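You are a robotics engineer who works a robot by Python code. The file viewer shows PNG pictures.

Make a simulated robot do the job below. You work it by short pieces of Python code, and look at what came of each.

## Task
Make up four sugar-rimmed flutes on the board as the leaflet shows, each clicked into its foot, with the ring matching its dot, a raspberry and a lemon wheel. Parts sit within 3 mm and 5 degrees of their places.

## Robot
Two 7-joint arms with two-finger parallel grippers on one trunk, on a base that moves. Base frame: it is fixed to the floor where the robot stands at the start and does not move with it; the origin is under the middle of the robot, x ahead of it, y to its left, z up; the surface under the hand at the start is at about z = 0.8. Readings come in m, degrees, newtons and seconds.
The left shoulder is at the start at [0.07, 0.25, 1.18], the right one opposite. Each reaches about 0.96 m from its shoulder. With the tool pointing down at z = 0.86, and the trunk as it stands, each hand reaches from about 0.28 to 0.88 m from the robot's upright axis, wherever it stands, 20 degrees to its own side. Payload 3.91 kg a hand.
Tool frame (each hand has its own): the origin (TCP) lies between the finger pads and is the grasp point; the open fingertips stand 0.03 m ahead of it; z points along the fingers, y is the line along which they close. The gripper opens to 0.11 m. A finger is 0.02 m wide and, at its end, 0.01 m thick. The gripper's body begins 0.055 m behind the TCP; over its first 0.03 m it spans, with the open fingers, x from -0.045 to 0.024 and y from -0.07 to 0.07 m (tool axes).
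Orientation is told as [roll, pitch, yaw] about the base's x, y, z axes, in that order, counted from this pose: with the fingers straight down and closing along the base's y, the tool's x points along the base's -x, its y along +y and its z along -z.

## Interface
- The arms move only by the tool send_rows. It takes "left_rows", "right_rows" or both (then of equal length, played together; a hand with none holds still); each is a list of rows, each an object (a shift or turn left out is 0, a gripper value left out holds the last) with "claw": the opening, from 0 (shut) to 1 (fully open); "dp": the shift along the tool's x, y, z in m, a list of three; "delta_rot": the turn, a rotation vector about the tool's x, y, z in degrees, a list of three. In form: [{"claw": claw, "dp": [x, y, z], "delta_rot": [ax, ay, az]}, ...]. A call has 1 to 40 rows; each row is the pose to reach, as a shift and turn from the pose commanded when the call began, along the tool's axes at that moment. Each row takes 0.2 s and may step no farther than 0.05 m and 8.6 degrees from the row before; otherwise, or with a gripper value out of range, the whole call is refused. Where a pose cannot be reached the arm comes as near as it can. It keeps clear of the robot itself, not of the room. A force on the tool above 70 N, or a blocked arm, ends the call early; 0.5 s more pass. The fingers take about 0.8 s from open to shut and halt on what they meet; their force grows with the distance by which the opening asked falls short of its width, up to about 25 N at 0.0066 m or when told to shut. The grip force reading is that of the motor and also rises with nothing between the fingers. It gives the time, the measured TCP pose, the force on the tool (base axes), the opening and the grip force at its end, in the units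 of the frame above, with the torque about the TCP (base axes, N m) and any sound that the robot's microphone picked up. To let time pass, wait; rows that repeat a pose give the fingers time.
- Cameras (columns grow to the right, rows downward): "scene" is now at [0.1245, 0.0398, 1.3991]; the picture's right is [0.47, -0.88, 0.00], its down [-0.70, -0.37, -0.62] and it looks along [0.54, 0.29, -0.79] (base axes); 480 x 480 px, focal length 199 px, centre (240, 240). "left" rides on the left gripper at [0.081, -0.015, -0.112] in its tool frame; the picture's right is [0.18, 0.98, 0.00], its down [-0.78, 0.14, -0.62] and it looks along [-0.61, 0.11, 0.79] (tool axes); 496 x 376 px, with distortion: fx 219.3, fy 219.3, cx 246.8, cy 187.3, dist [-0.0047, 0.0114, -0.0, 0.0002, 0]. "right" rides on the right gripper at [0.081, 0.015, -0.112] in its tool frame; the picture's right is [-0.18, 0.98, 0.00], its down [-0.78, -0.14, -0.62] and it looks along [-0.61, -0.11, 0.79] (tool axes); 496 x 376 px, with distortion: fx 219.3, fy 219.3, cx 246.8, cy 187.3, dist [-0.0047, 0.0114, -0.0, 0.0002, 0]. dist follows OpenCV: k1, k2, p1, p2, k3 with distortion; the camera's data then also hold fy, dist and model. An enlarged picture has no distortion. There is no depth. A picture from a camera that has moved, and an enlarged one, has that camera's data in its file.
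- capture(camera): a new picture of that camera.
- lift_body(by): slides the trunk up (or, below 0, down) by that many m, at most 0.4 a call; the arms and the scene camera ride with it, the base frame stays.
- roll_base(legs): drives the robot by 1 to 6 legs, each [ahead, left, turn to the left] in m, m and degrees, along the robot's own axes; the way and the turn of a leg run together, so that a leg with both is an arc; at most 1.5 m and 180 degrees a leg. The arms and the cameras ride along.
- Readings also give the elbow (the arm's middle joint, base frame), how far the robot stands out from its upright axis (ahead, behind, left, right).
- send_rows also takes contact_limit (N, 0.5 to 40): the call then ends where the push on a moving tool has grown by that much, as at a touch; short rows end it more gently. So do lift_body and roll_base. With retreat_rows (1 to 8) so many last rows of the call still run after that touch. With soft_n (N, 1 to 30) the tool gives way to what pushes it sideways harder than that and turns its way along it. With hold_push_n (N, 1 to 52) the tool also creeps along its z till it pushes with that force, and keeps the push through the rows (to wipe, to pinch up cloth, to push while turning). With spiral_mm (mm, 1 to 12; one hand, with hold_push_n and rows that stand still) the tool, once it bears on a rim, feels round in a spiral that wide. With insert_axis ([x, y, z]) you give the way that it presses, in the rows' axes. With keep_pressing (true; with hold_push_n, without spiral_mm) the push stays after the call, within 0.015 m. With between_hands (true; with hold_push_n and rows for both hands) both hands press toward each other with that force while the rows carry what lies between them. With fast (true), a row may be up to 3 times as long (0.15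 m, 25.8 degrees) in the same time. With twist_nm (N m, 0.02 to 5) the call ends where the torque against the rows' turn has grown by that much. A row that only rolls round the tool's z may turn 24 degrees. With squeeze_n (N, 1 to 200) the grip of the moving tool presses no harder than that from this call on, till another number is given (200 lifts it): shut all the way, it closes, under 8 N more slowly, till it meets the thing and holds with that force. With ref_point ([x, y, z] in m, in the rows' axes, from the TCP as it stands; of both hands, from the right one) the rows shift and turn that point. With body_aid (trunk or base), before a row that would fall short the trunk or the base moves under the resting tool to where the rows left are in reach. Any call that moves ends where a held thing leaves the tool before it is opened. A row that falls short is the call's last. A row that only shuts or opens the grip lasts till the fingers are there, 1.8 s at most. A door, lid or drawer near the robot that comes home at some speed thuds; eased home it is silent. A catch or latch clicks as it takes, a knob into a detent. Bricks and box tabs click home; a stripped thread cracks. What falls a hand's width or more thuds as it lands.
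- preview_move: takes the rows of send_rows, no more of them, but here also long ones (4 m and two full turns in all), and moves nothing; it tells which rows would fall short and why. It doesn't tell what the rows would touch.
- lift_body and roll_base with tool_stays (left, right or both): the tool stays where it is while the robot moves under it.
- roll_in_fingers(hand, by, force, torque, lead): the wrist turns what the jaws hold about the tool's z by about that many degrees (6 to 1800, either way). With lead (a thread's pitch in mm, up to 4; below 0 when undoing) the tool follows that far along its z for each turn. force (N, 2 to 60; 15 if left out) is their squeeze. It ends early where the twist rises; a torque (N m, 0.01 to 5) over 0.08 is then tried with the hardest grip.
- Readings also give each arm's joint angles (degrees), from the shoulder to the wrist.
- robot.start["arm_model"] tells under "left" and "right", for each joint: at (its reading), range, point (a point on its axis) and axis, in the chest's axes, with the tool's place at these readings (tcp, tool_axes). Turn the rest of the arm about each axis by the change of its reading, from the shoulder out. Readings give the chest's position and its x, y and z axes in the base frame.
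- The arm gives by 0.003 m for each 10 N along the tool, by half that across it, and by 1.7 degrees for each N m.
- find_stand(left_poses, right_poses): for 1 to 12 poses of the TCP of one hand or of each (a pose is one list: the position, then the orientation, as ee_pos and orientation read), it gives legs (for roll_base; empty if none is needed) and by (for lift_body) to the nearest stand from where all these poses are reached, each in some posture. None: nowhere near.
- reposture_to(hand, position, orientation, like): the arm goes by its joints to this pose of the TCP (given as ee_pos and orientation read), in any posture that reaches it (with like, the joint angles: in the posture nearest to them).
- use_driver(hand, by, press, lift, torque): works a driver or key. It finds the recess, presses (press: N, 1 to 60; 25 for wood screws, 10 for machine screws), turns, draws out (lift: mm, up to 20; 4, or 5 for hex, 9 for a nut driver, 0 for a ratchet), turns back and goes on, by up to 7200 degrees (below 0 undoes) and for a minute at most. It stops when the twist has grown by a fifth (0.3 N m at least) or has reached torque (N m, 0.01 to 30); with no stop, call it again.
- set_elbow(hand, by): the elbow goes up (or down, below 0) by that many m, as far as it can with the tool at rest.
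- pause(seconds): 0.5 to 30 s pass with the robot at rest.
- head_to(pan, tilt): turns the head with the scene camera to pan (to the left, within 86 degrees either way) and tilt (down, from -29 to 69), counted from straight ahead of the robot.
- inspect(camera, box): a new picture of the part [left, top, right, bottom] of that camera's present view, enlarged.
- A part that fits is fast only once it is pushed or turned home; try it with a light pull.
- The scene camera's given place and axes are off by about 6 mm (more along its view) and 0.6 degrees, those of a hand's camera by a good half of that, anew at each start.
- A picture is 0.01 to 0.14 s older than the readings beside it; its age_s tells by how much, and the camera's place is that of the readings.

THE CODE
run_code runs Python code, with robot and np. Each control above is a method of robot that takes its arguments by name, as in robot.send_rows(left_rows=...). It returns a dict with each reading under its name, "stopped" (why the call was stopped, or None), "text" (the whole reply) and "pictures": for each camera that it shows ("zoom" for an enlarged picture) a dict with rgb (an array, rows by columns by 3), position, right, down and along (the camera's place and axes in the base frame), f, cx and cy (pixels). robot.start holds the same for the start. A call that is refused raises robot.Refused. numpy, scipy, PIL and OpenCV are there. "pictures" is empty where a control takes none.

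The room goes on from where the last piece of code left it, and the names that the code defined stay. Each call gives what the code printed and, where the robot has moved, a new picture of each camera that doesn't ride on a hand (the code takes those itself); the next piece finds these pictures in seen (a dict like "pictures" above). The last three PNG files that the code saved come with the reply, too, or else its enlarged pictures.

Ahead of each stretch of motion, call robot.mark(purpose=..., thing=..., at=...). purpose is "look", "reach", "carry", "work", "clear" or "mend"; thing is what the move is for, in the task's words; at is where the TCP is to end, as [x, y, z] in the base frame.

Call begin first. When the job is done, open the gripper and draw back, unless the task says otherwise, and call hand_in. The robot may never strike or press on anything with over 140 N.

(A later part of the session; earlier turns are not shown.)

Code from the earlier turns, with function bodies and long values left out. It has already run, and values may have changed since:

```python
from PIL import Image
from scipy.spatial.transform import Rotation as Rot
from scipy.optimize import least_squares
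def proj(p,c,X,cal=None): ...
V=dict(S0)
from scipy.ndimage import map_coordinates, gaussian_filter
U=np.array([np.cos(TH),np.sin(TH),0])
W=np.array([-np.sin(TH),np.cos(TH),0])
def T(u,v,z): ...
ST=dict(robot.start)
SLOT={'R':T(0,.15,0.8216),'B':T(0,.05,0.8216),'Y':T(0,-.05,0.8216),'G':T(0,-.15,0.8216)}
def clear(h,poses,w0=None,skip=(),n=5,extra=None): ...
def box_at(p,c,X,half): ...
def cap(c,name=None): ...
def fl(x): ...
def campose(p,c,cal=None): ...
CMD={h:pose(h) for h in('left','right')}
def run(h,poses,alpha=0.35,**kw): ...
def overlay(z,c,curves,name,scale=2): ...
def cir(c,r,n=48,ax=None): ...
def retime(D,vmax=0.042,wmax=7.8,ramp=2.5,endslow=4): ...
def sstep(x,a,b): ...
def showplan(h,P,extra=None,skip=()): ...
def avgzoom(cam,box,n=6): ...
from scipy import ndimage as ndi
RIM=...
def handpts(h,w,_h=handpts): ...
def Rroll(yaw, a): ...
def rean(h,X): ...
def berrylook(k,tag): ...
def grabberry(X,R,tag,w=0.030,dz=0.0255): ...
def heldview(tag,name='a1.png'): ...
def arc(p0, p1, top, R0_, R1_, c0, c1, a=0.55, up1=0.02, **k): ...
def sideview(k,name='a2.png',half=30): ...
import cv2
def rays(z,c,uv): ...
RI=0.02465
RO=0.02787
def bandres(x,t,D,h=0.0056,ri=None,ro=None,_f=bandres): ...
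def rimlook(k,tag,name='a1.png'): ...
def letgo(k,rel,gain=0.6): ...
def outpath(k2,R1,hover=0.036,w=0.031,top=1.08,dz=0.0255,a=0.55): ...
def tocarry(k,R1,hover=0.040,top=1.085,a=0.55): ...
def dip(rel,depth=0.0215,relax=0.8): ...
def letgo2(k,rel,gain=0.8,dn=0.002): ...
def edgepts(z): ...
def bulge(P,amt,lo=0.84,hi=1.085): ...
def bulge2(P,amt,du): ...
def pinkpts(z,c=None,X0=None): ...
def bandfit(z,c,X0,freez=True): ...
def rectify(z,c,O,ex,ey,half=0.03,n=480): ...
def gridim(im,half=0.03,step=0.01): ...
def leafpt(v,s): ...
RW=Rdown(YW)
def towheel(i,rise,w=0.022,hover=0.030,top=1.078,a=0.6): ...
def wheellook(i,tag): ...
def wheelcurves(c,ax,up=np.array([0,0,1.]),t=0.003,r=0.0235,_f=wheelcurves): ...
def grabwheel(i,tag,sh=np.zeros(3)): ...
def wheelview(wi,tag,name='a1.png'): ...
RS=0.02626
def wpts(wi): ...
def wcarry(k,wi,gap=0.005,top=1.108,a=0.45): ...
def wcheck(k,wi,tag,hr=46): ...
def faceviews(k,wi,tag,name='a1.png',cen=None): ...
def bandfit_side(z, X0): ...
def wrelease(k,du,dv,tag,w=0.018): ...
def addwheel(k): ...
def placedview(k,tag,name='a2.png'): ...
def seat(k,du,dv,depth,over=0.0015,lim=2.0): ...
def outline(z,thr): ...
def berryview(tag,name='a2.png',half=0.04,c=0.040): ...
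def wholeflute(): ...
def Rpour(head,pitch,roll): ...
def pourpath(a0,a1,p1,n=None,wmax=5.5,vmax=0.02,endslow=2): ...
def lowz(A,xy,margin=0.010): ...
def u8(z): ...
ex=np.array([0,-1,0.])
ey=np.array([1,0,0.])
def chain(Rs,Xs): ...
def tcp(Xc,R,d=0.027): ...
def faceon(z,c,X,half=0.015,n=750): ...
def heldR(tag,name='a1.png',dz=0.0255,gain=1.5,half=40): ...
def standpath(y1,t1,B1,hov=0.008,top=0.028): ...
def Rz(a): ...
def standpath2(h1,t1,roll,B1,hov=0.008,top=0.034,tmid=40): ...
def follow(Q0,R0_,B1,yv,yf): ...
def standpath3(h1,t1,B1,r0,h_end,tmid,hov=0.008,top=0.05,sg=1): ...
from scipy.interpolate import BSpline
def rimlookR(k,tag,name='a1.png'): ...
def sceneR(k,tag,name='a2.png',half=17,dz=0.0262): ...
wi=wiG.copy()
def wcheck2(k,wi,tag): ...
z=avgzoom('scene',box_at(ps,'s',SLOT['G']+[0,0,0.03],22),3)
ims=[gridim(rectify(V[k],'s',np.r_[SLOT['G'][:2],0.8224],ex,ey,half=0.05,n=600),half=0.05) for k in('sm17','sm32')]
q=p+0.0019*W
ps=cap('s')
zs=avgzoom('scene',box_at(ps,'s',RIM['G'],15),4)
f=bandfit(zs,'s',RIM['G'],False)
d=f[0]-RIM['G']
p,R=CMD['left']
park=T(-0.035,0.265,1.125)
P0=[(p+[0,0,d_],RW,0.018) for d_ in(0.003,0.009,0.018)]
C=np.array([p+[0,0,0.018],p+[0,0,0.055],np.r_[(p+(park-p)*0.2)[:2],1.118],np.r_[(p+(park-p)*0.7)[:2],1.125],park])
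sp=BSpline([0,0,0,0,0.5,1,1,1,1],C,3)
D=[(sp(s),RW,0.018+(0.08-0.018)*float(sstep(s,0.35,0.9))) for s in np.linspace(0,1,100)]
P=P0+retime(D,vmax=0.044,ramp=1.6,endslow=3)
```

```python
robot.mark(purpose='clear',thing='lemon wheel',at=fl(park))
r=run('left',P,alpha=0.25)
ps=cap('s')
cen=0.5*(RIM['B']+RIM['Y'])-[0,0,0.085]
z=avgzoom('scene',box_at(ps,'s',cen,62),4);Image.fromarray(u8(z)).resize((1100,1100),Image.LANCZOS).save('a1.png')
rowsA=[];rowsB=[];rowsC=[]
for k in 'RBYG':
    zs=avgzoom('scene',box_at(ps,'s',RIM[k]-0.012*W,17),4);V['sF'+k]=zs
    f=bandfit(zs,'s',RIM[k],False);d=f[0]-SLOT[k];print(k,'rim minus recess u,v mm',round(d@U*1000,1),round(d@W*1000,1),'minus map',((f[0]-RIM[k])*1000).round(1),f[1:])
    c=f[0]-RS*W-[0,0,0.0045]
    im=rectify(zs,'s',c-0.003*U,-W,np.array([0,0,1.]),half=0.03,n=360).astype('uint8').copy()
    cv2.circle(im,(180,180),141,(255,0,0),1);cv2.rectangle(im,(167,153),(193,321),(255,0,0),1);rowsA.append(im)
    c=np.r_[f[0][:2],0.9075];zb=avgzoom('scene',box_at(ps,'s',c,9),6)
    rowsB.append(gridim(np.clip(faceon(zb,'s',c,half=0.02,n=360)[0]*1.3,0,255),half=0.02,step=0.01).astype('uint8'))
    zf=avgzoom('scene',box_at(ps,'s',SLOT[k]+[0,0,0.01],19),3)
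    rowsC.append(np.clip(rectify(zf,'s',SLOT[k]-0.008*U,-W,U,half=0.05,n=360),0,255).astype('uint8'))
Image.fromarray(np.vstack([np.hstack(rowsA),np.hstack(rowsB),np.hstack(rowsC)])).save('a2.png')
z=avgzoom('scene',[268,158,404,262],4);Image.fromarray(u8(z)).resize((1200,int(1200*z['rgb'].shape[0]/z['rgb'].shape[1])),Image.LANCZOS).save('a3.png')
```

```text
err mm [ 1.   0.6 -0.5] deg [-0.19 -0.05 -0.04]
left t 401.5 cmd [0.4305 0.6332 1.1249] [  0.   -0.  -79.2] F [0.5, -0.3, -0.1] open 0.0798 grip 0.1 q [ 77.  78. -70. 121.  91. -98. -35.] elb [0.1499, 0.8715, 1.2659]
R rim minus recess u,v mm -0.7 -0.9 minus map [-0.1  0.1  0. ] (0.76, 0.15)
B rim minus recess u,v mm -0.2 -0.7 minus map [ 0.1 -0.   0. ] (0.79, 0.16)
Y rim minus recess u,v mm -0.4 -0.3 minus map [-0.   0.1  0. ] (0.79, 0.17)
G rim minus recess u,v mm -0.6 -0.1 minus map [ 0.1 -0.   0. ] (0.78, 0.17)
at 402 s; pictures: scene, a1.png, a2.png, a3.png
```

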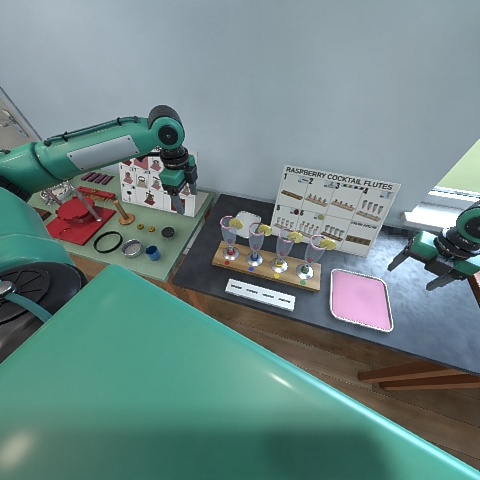

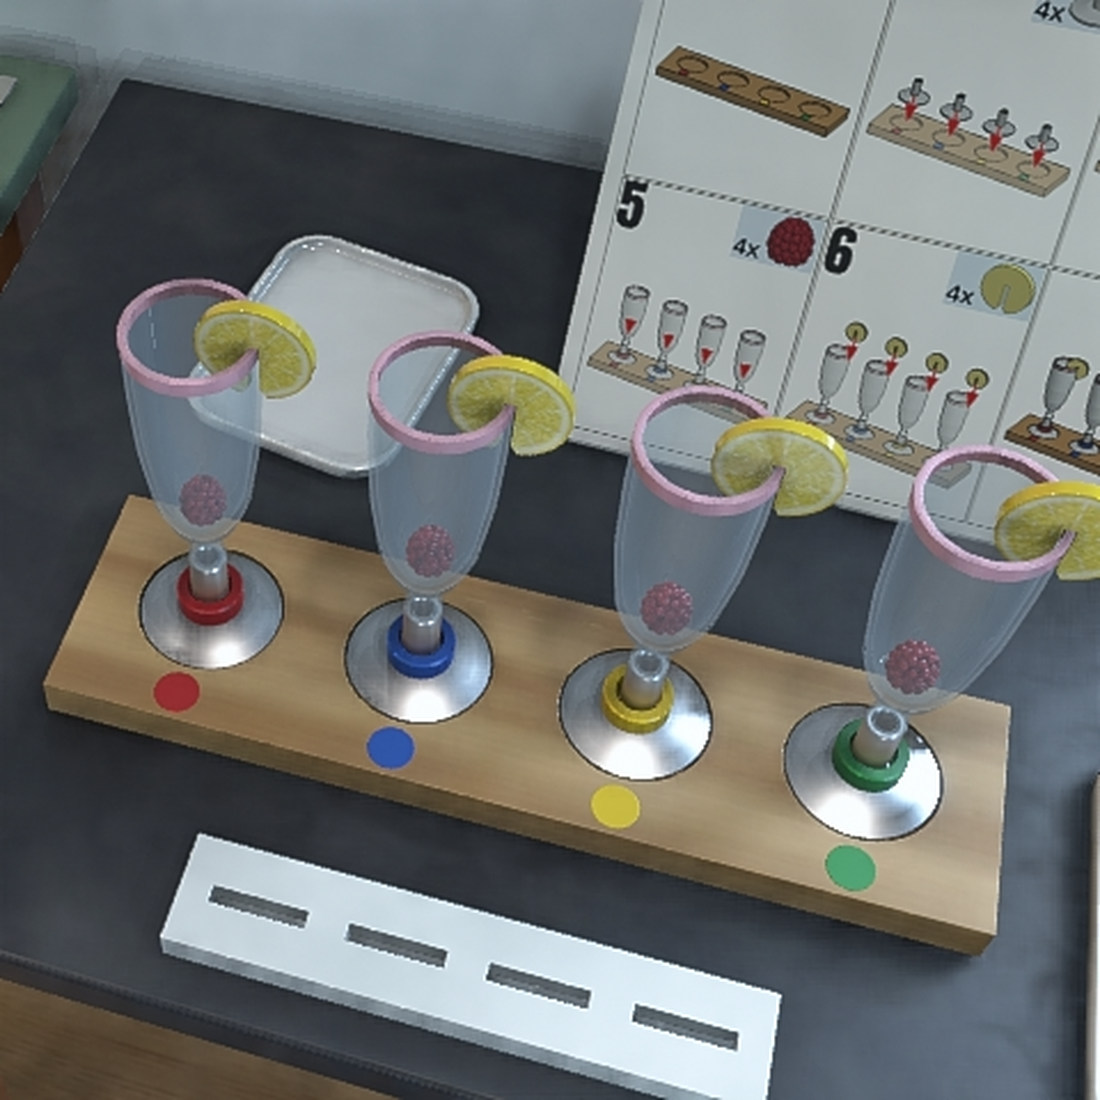

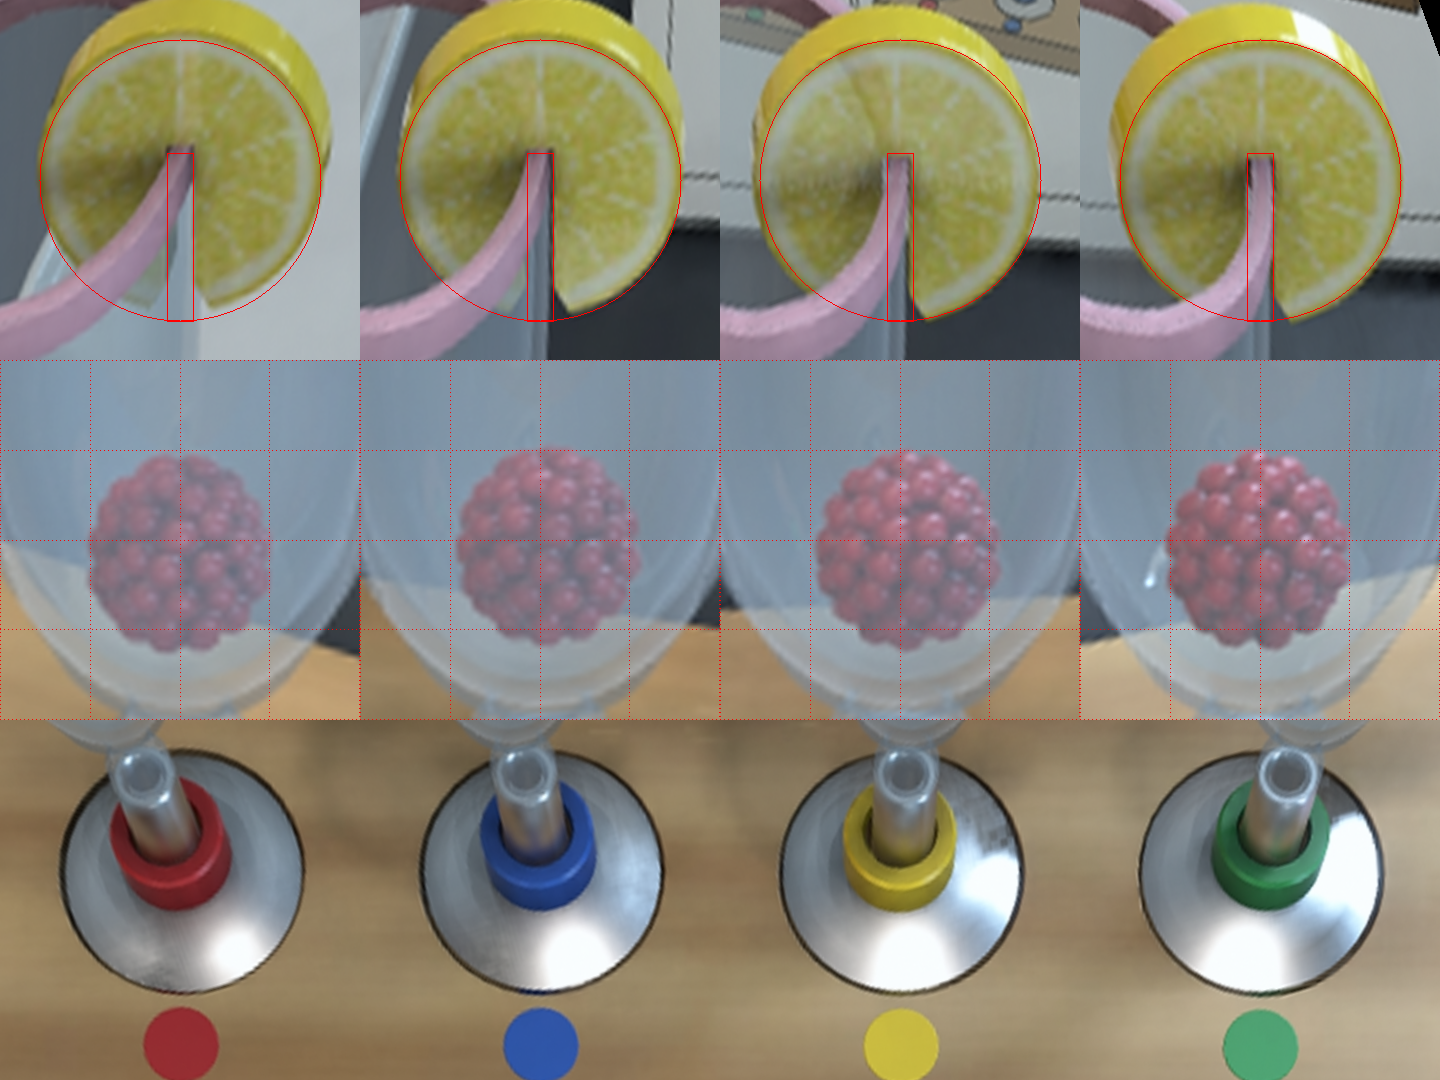

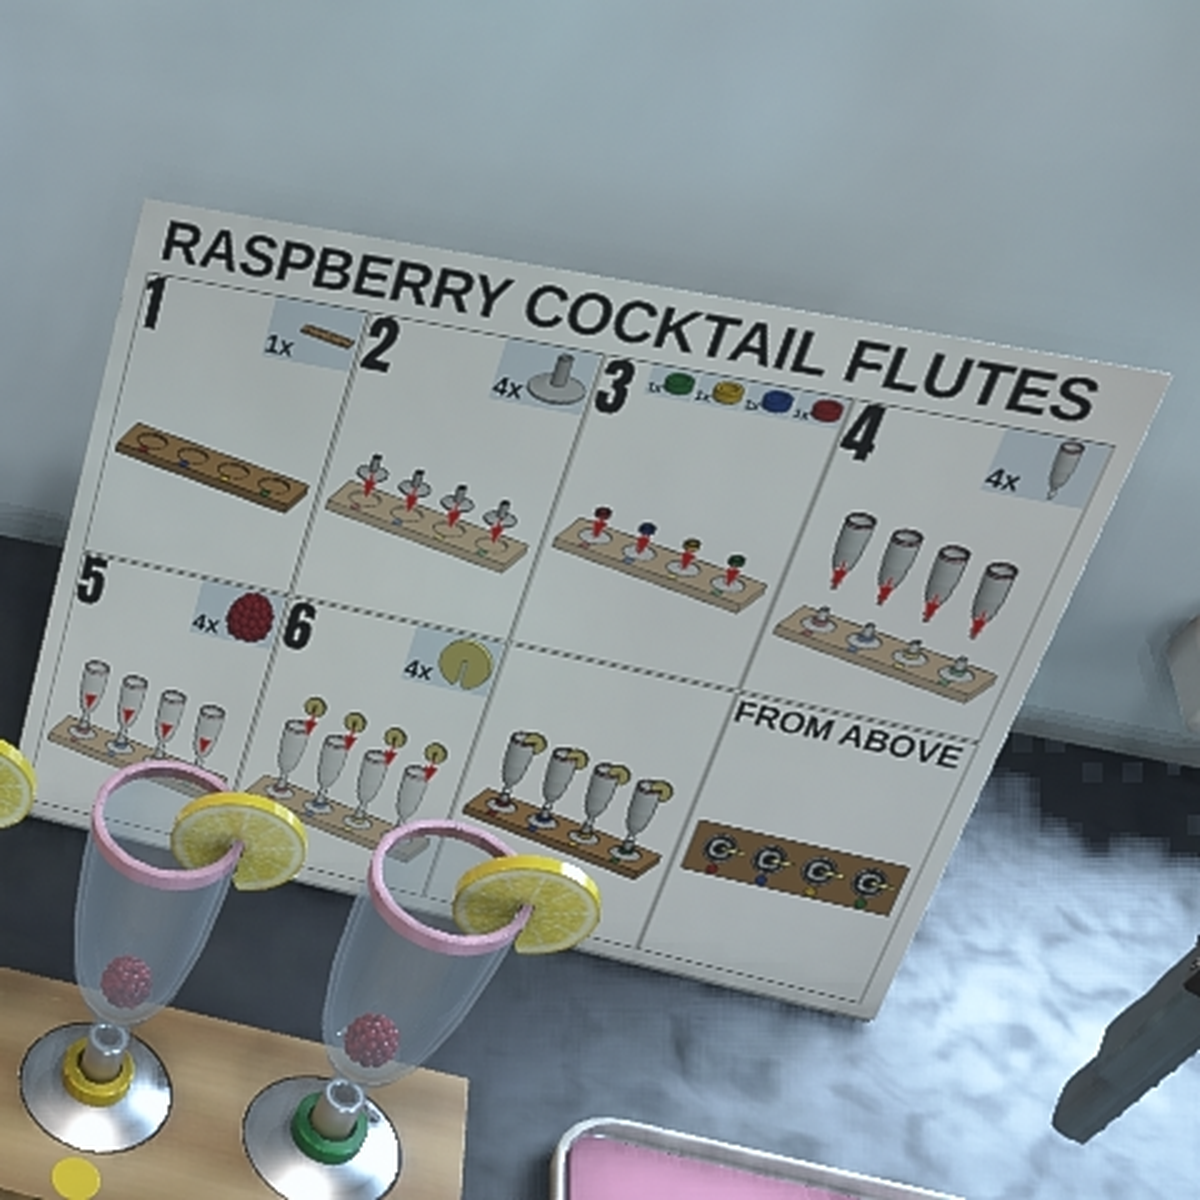

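```python
print([k for k in V if k[0] in 'sl' and ('wR' in k or 'fin' in k.lower() or 'pl' in k)])
pl=cap('l','a2.png')
def ymask(z):
    im=np.asarray(z['rgb']).astype(float);return (im[...,0]+im[...,1])/2-im[...,2]
def wheelfit(views,c0):
    # views: (zoom, cam, rim offset); fit centre and axis to the yellow silhouette
    obs=[]
    for z,c,off in views:
        m=ndi.binary_fill_holes(ndi.gaussian_filter(ymask(z),0.7)>28);lab,n=ndi.label(m);uv0=proj(z,c,c0+off+[0,0,0.012])[0].astype(int)
        m=lab==lab[uv0[1],uv0[0]];cs=max(cv2.findContours(m.astype('uint8'),cv2.RETR_EXTERNAL,cv2.CHAIN_APPROX_NONE)[0],key=len)[:,0]+0.5
        hull=cv2.convexHull(cs.astype('float32'));k=np.array([cv2.pointPolygonTest(hull,(float(a),float(b)),True) for a,b in cs])<1.0
        obs.append((z,c,off,cs[k][::2]))
    def res(x):
        ax=Rot.from_rotvec(x[3]*W+x[4]*np.array([0,0,1.])).as_matrix()@U;cc=c0+x[0]*U+x[1]*W+[0,0,x[2]];o=[]
        for z,c,off,pts in obs:
            M=proj(z,c,np.vstack([cir(cc+off+s*ax,0.0235,120,ax) for s in(-.003,.003)]));h=cv2.convexHull(M.astype('float32'));sc=np.linalg.norm(cc-campose(z,c)[0])/z['f']*1000
            o+=[(cv2.pointPolygonTest(h,(float(a),float(b)),True)-0.5)*sc for a,b in pts]
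        return np.r_[o,x[2]*3000]
    s=least_squares(res,np.zeros(5)+1e-4,loss='cauchy',f_scale=0.2,x_scale=[1e-3]*3+[0.03]*2,diff_step=None,jac=lambda x:np.array([(res(x+e)-res(x-e))/(2*e.sum()) for e in np.diag([1e-4]*3+[3e-3]*2)]).T)
    return (s.x[:3]*1000).round(1),np.degrees(s.x[3:]).round(1),np.median(abs(s.fun)).round(2)
for k in 'RBYG':
    print(k,wheelfit([(V['sF'+k],'s',np.zeros(3))],RIM[k]-RS*W-[0,0,0.0045]))
for key in [k for k in V if k[0]=='s' and 'wR' in k][-2:]:
    try:print(key,wheelfit([(V[key],'s',np.zeros(3))],RIM['R']-RS*W-[0,0,0.0045]))
    except Exception as e:print(key,e)
z=avgzoom('left',box_at(pl,'l',RIM['R']-RS*W,45),4);V['lFR']=z
f=bandfit(z,'l',RIM['R']);print(f)
overlay(z,'l',[(cir(f[0],RO,72),'lime')]+wheelcurves(f[0]-RS*W-[0,0,0.0045],U),'a1.png')
```

```text
['lwR1rim', 'swR1', 'lwR2rim', 'swR2', 'lwR3rim', 'swR3', 'swR4', 'sfwR']
R (array([-4.5, -1.4,  6.5]), array([-0.7, -0.3]), np.float64(0.07))
B (array([-0.4,  3.7, -0. ]), array([-15. ,  -4.8]), np.float64(0.52))
Y (array([  91.2,  -10.3, -110. ]), array([-6.1,  0.9]), np.float64(0.17))
G (array([ 78.3, -28.7, -94.8]), array([-7.5,  1.9]), np.float64(0.25))
swR4 (array([ 84.5,  30.4, -98.8]), array([-6.2, -1.9]), np.float64(0.15))
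sfwR (array([ 85.1,  30.6, -99.5]), array([-5.9, -2. ]), np.float64(0.16))
(array([0.4852, 0.5261, 1.0116]), 0.68, 0.22)
at 402 s; pictures: a2.png, a1.png
```

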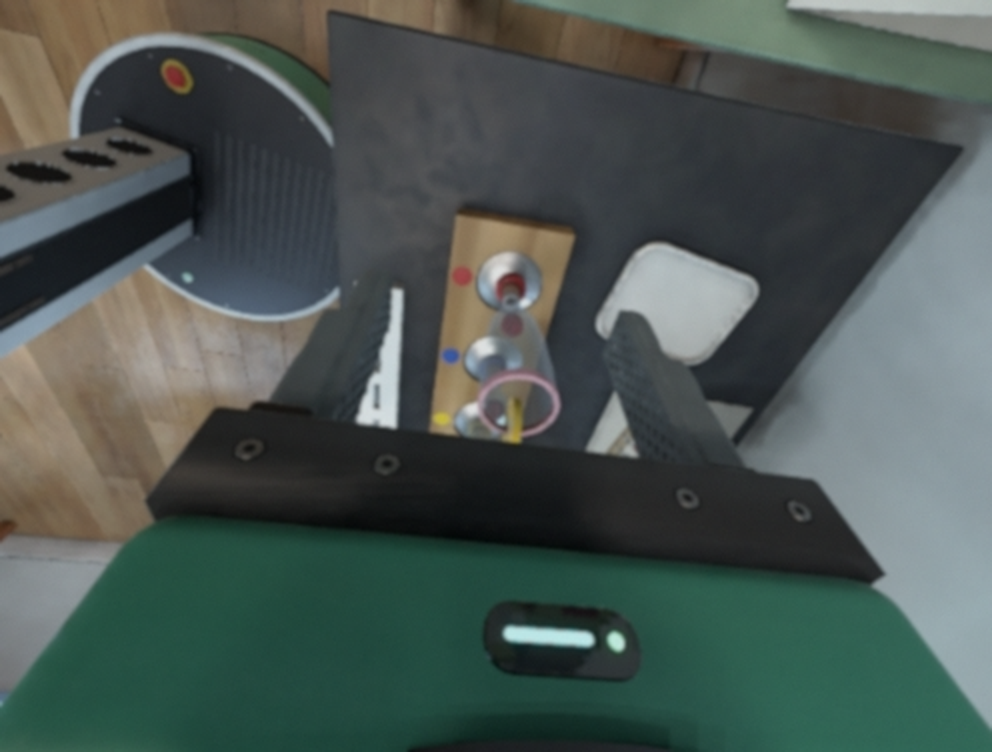

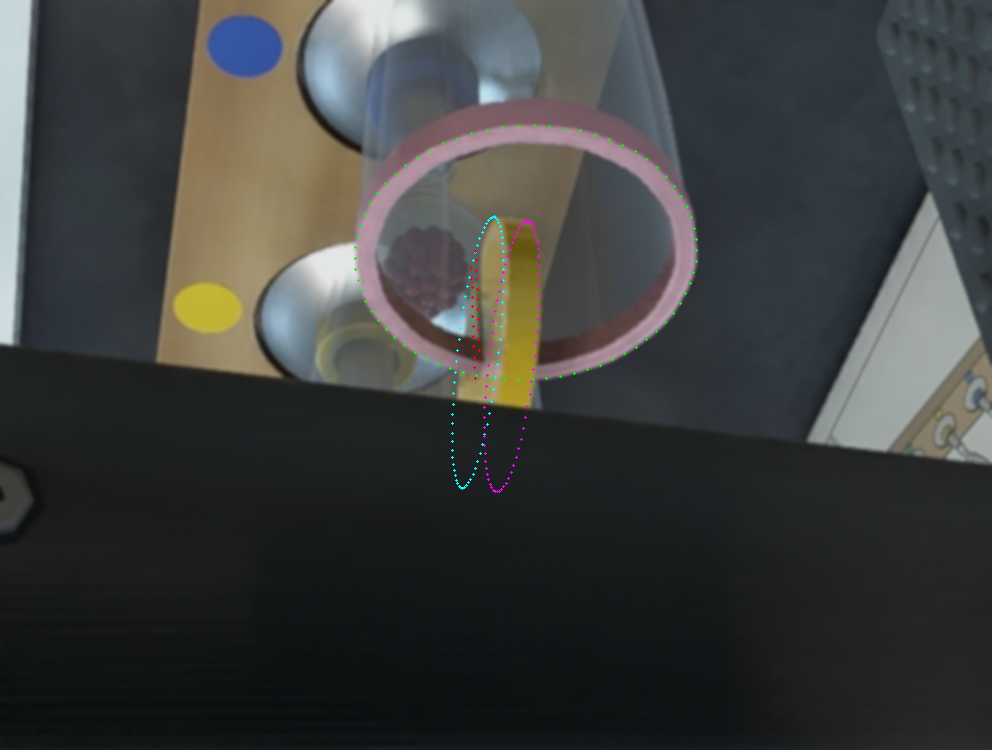

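```python
def wheelfit(z,c,c0):
    sc=np.linalg.norm(c0-campose(z,c)[0])/z['f']*1000
    def hull(x):
        ax=Rot.from_rotvec(x[2]*W+x[3]*np.array([0,0,1.])).as_matrix()@U;cc=c0+x[0]*U+x[1]*W
        return cv2.convexHull(proj(z,c,np.vstack([cir(cc+s*ax,0.0235,120,ax) for s in(-.003,.003)])).astype('float32'))
    y=ndi.gaussian_filter(ymask(z),0.7);h0=hull(np.zeros(4))[:,0];m0=h0.mean(0);pts=[]
    for a in h0[::2]:
        n=(a-m0)/np.linalg.norm(a-m0);s=np.linspace(-3,3,61)/sc;Pq=a+np.outer(s,n)-0.5
        v=map_coordinates(y,[Pq[:,1],Pq[:,0]],order=1)
        if v[:10].max()<35 or v[-5:].mean()>20:continue
        i=np.gradient(v).argmin();pts.append(Pq[i]+0.5)
    res=lambda x:np.array([cv2.pointPolygonTest(hull_,(float(a),float(b)),True)*sc for hull_ in[hull(x)] for a,b in pts])
    s=least_squares(res,np.zeros(4),loss='soft_l1',f_scale=0.2,x_scale=[1e-3]*2+[0.03]*2,jac=lambda x:np.array([(res(x+e)-res(x-e))/(2*e.sum()) for e in np.diag([1e-4]*2+[3e-3]*2)]).T)
    return 'u,v mm',(s.x[:2]*1000).round(1),'lean,yaw deg',np.degrees(s.x[2:]).round(1),'res',np.median(abs(s.fun)).round(2),len(pts)
for k in 'RBYG':
    c0=RIM[k]-RS*W-[0,0,0.0045];print(k,'now    ',wheelfit(V['sF'+k],'s',c0))
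    for key in('sw'+k+'4','sfw'+k):
        if key in V and k!='G':print('  ',key,wheelfit(V[key],'s',c0))
print(ST['left_opening'],ST['right_opening'],ST['left_ee_pos'],ST['right_ee_pos'])
```

```text
R now     ('u,v mm', array([1. , 0.5]), 'lean,yaw deg', array([-0.3, -0.4]), 'res', np.float64(0.06), 39)
   swR4 ('u,v mm', array([1.1, 0.6]), 'lean,yaw deg', array([-0.2, -0.5]), 'res', np.float64(0.05), 39)
   sfwR ('u,v mm', array([1.1, 0.5]), 'lean,yaw deg', array([-0.2, -0.5]), 'res', np.float64(0.05), 39)
B now     ('u,v mm', array([1.5, 0. ]), 'lean,yaw deg', array([-1.7, -0.5]), 'res', np.float64(0.05), 29)
   swB4 ('u,v mm', array([1.4, 0.1]), 'lean,yaw deg', array([-1.3, -0.4]), 'res', np.float64(0.05), 29)
   sfwB ('u,v mm', array([1.5, 0. ]), 'lean,yaw deg', array([-1.3, -0.7]), 'res', np.float64(0.05), 29)
Y now     ('u,v mm', array([-0.6,  0.7]), 'lean,yaw deg', array([-0.4, -0.2]), 'res', np.float64(0.07), 40)
   swY4 ('u,v mm', array([-0.6,  0.8]), 'lean,yaw deg', array([-0.3,  0. ]), 'res', np.float64(0.05), 37)
   sfwY ('u,v mm', array([-0.6,  0.8]), 'lean,yaw deg', array([-0.3,  0. ]), 'res', np.float64(0.06), 37)
G now     ('u,v mm', array([-0.4, -0.2]), 'lean,yaw deg', array([-0.3, -0.8]), 'res', np.float64(0.08), 36)
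0.0798 0.0794 [0.4318, 0.6337, 1.1247] [0.5105, -0.002, 1.0643]
at 402 s; pictures: none, as the robot has not moved
```

Request:
hand_in()

```text
Handed in.
```

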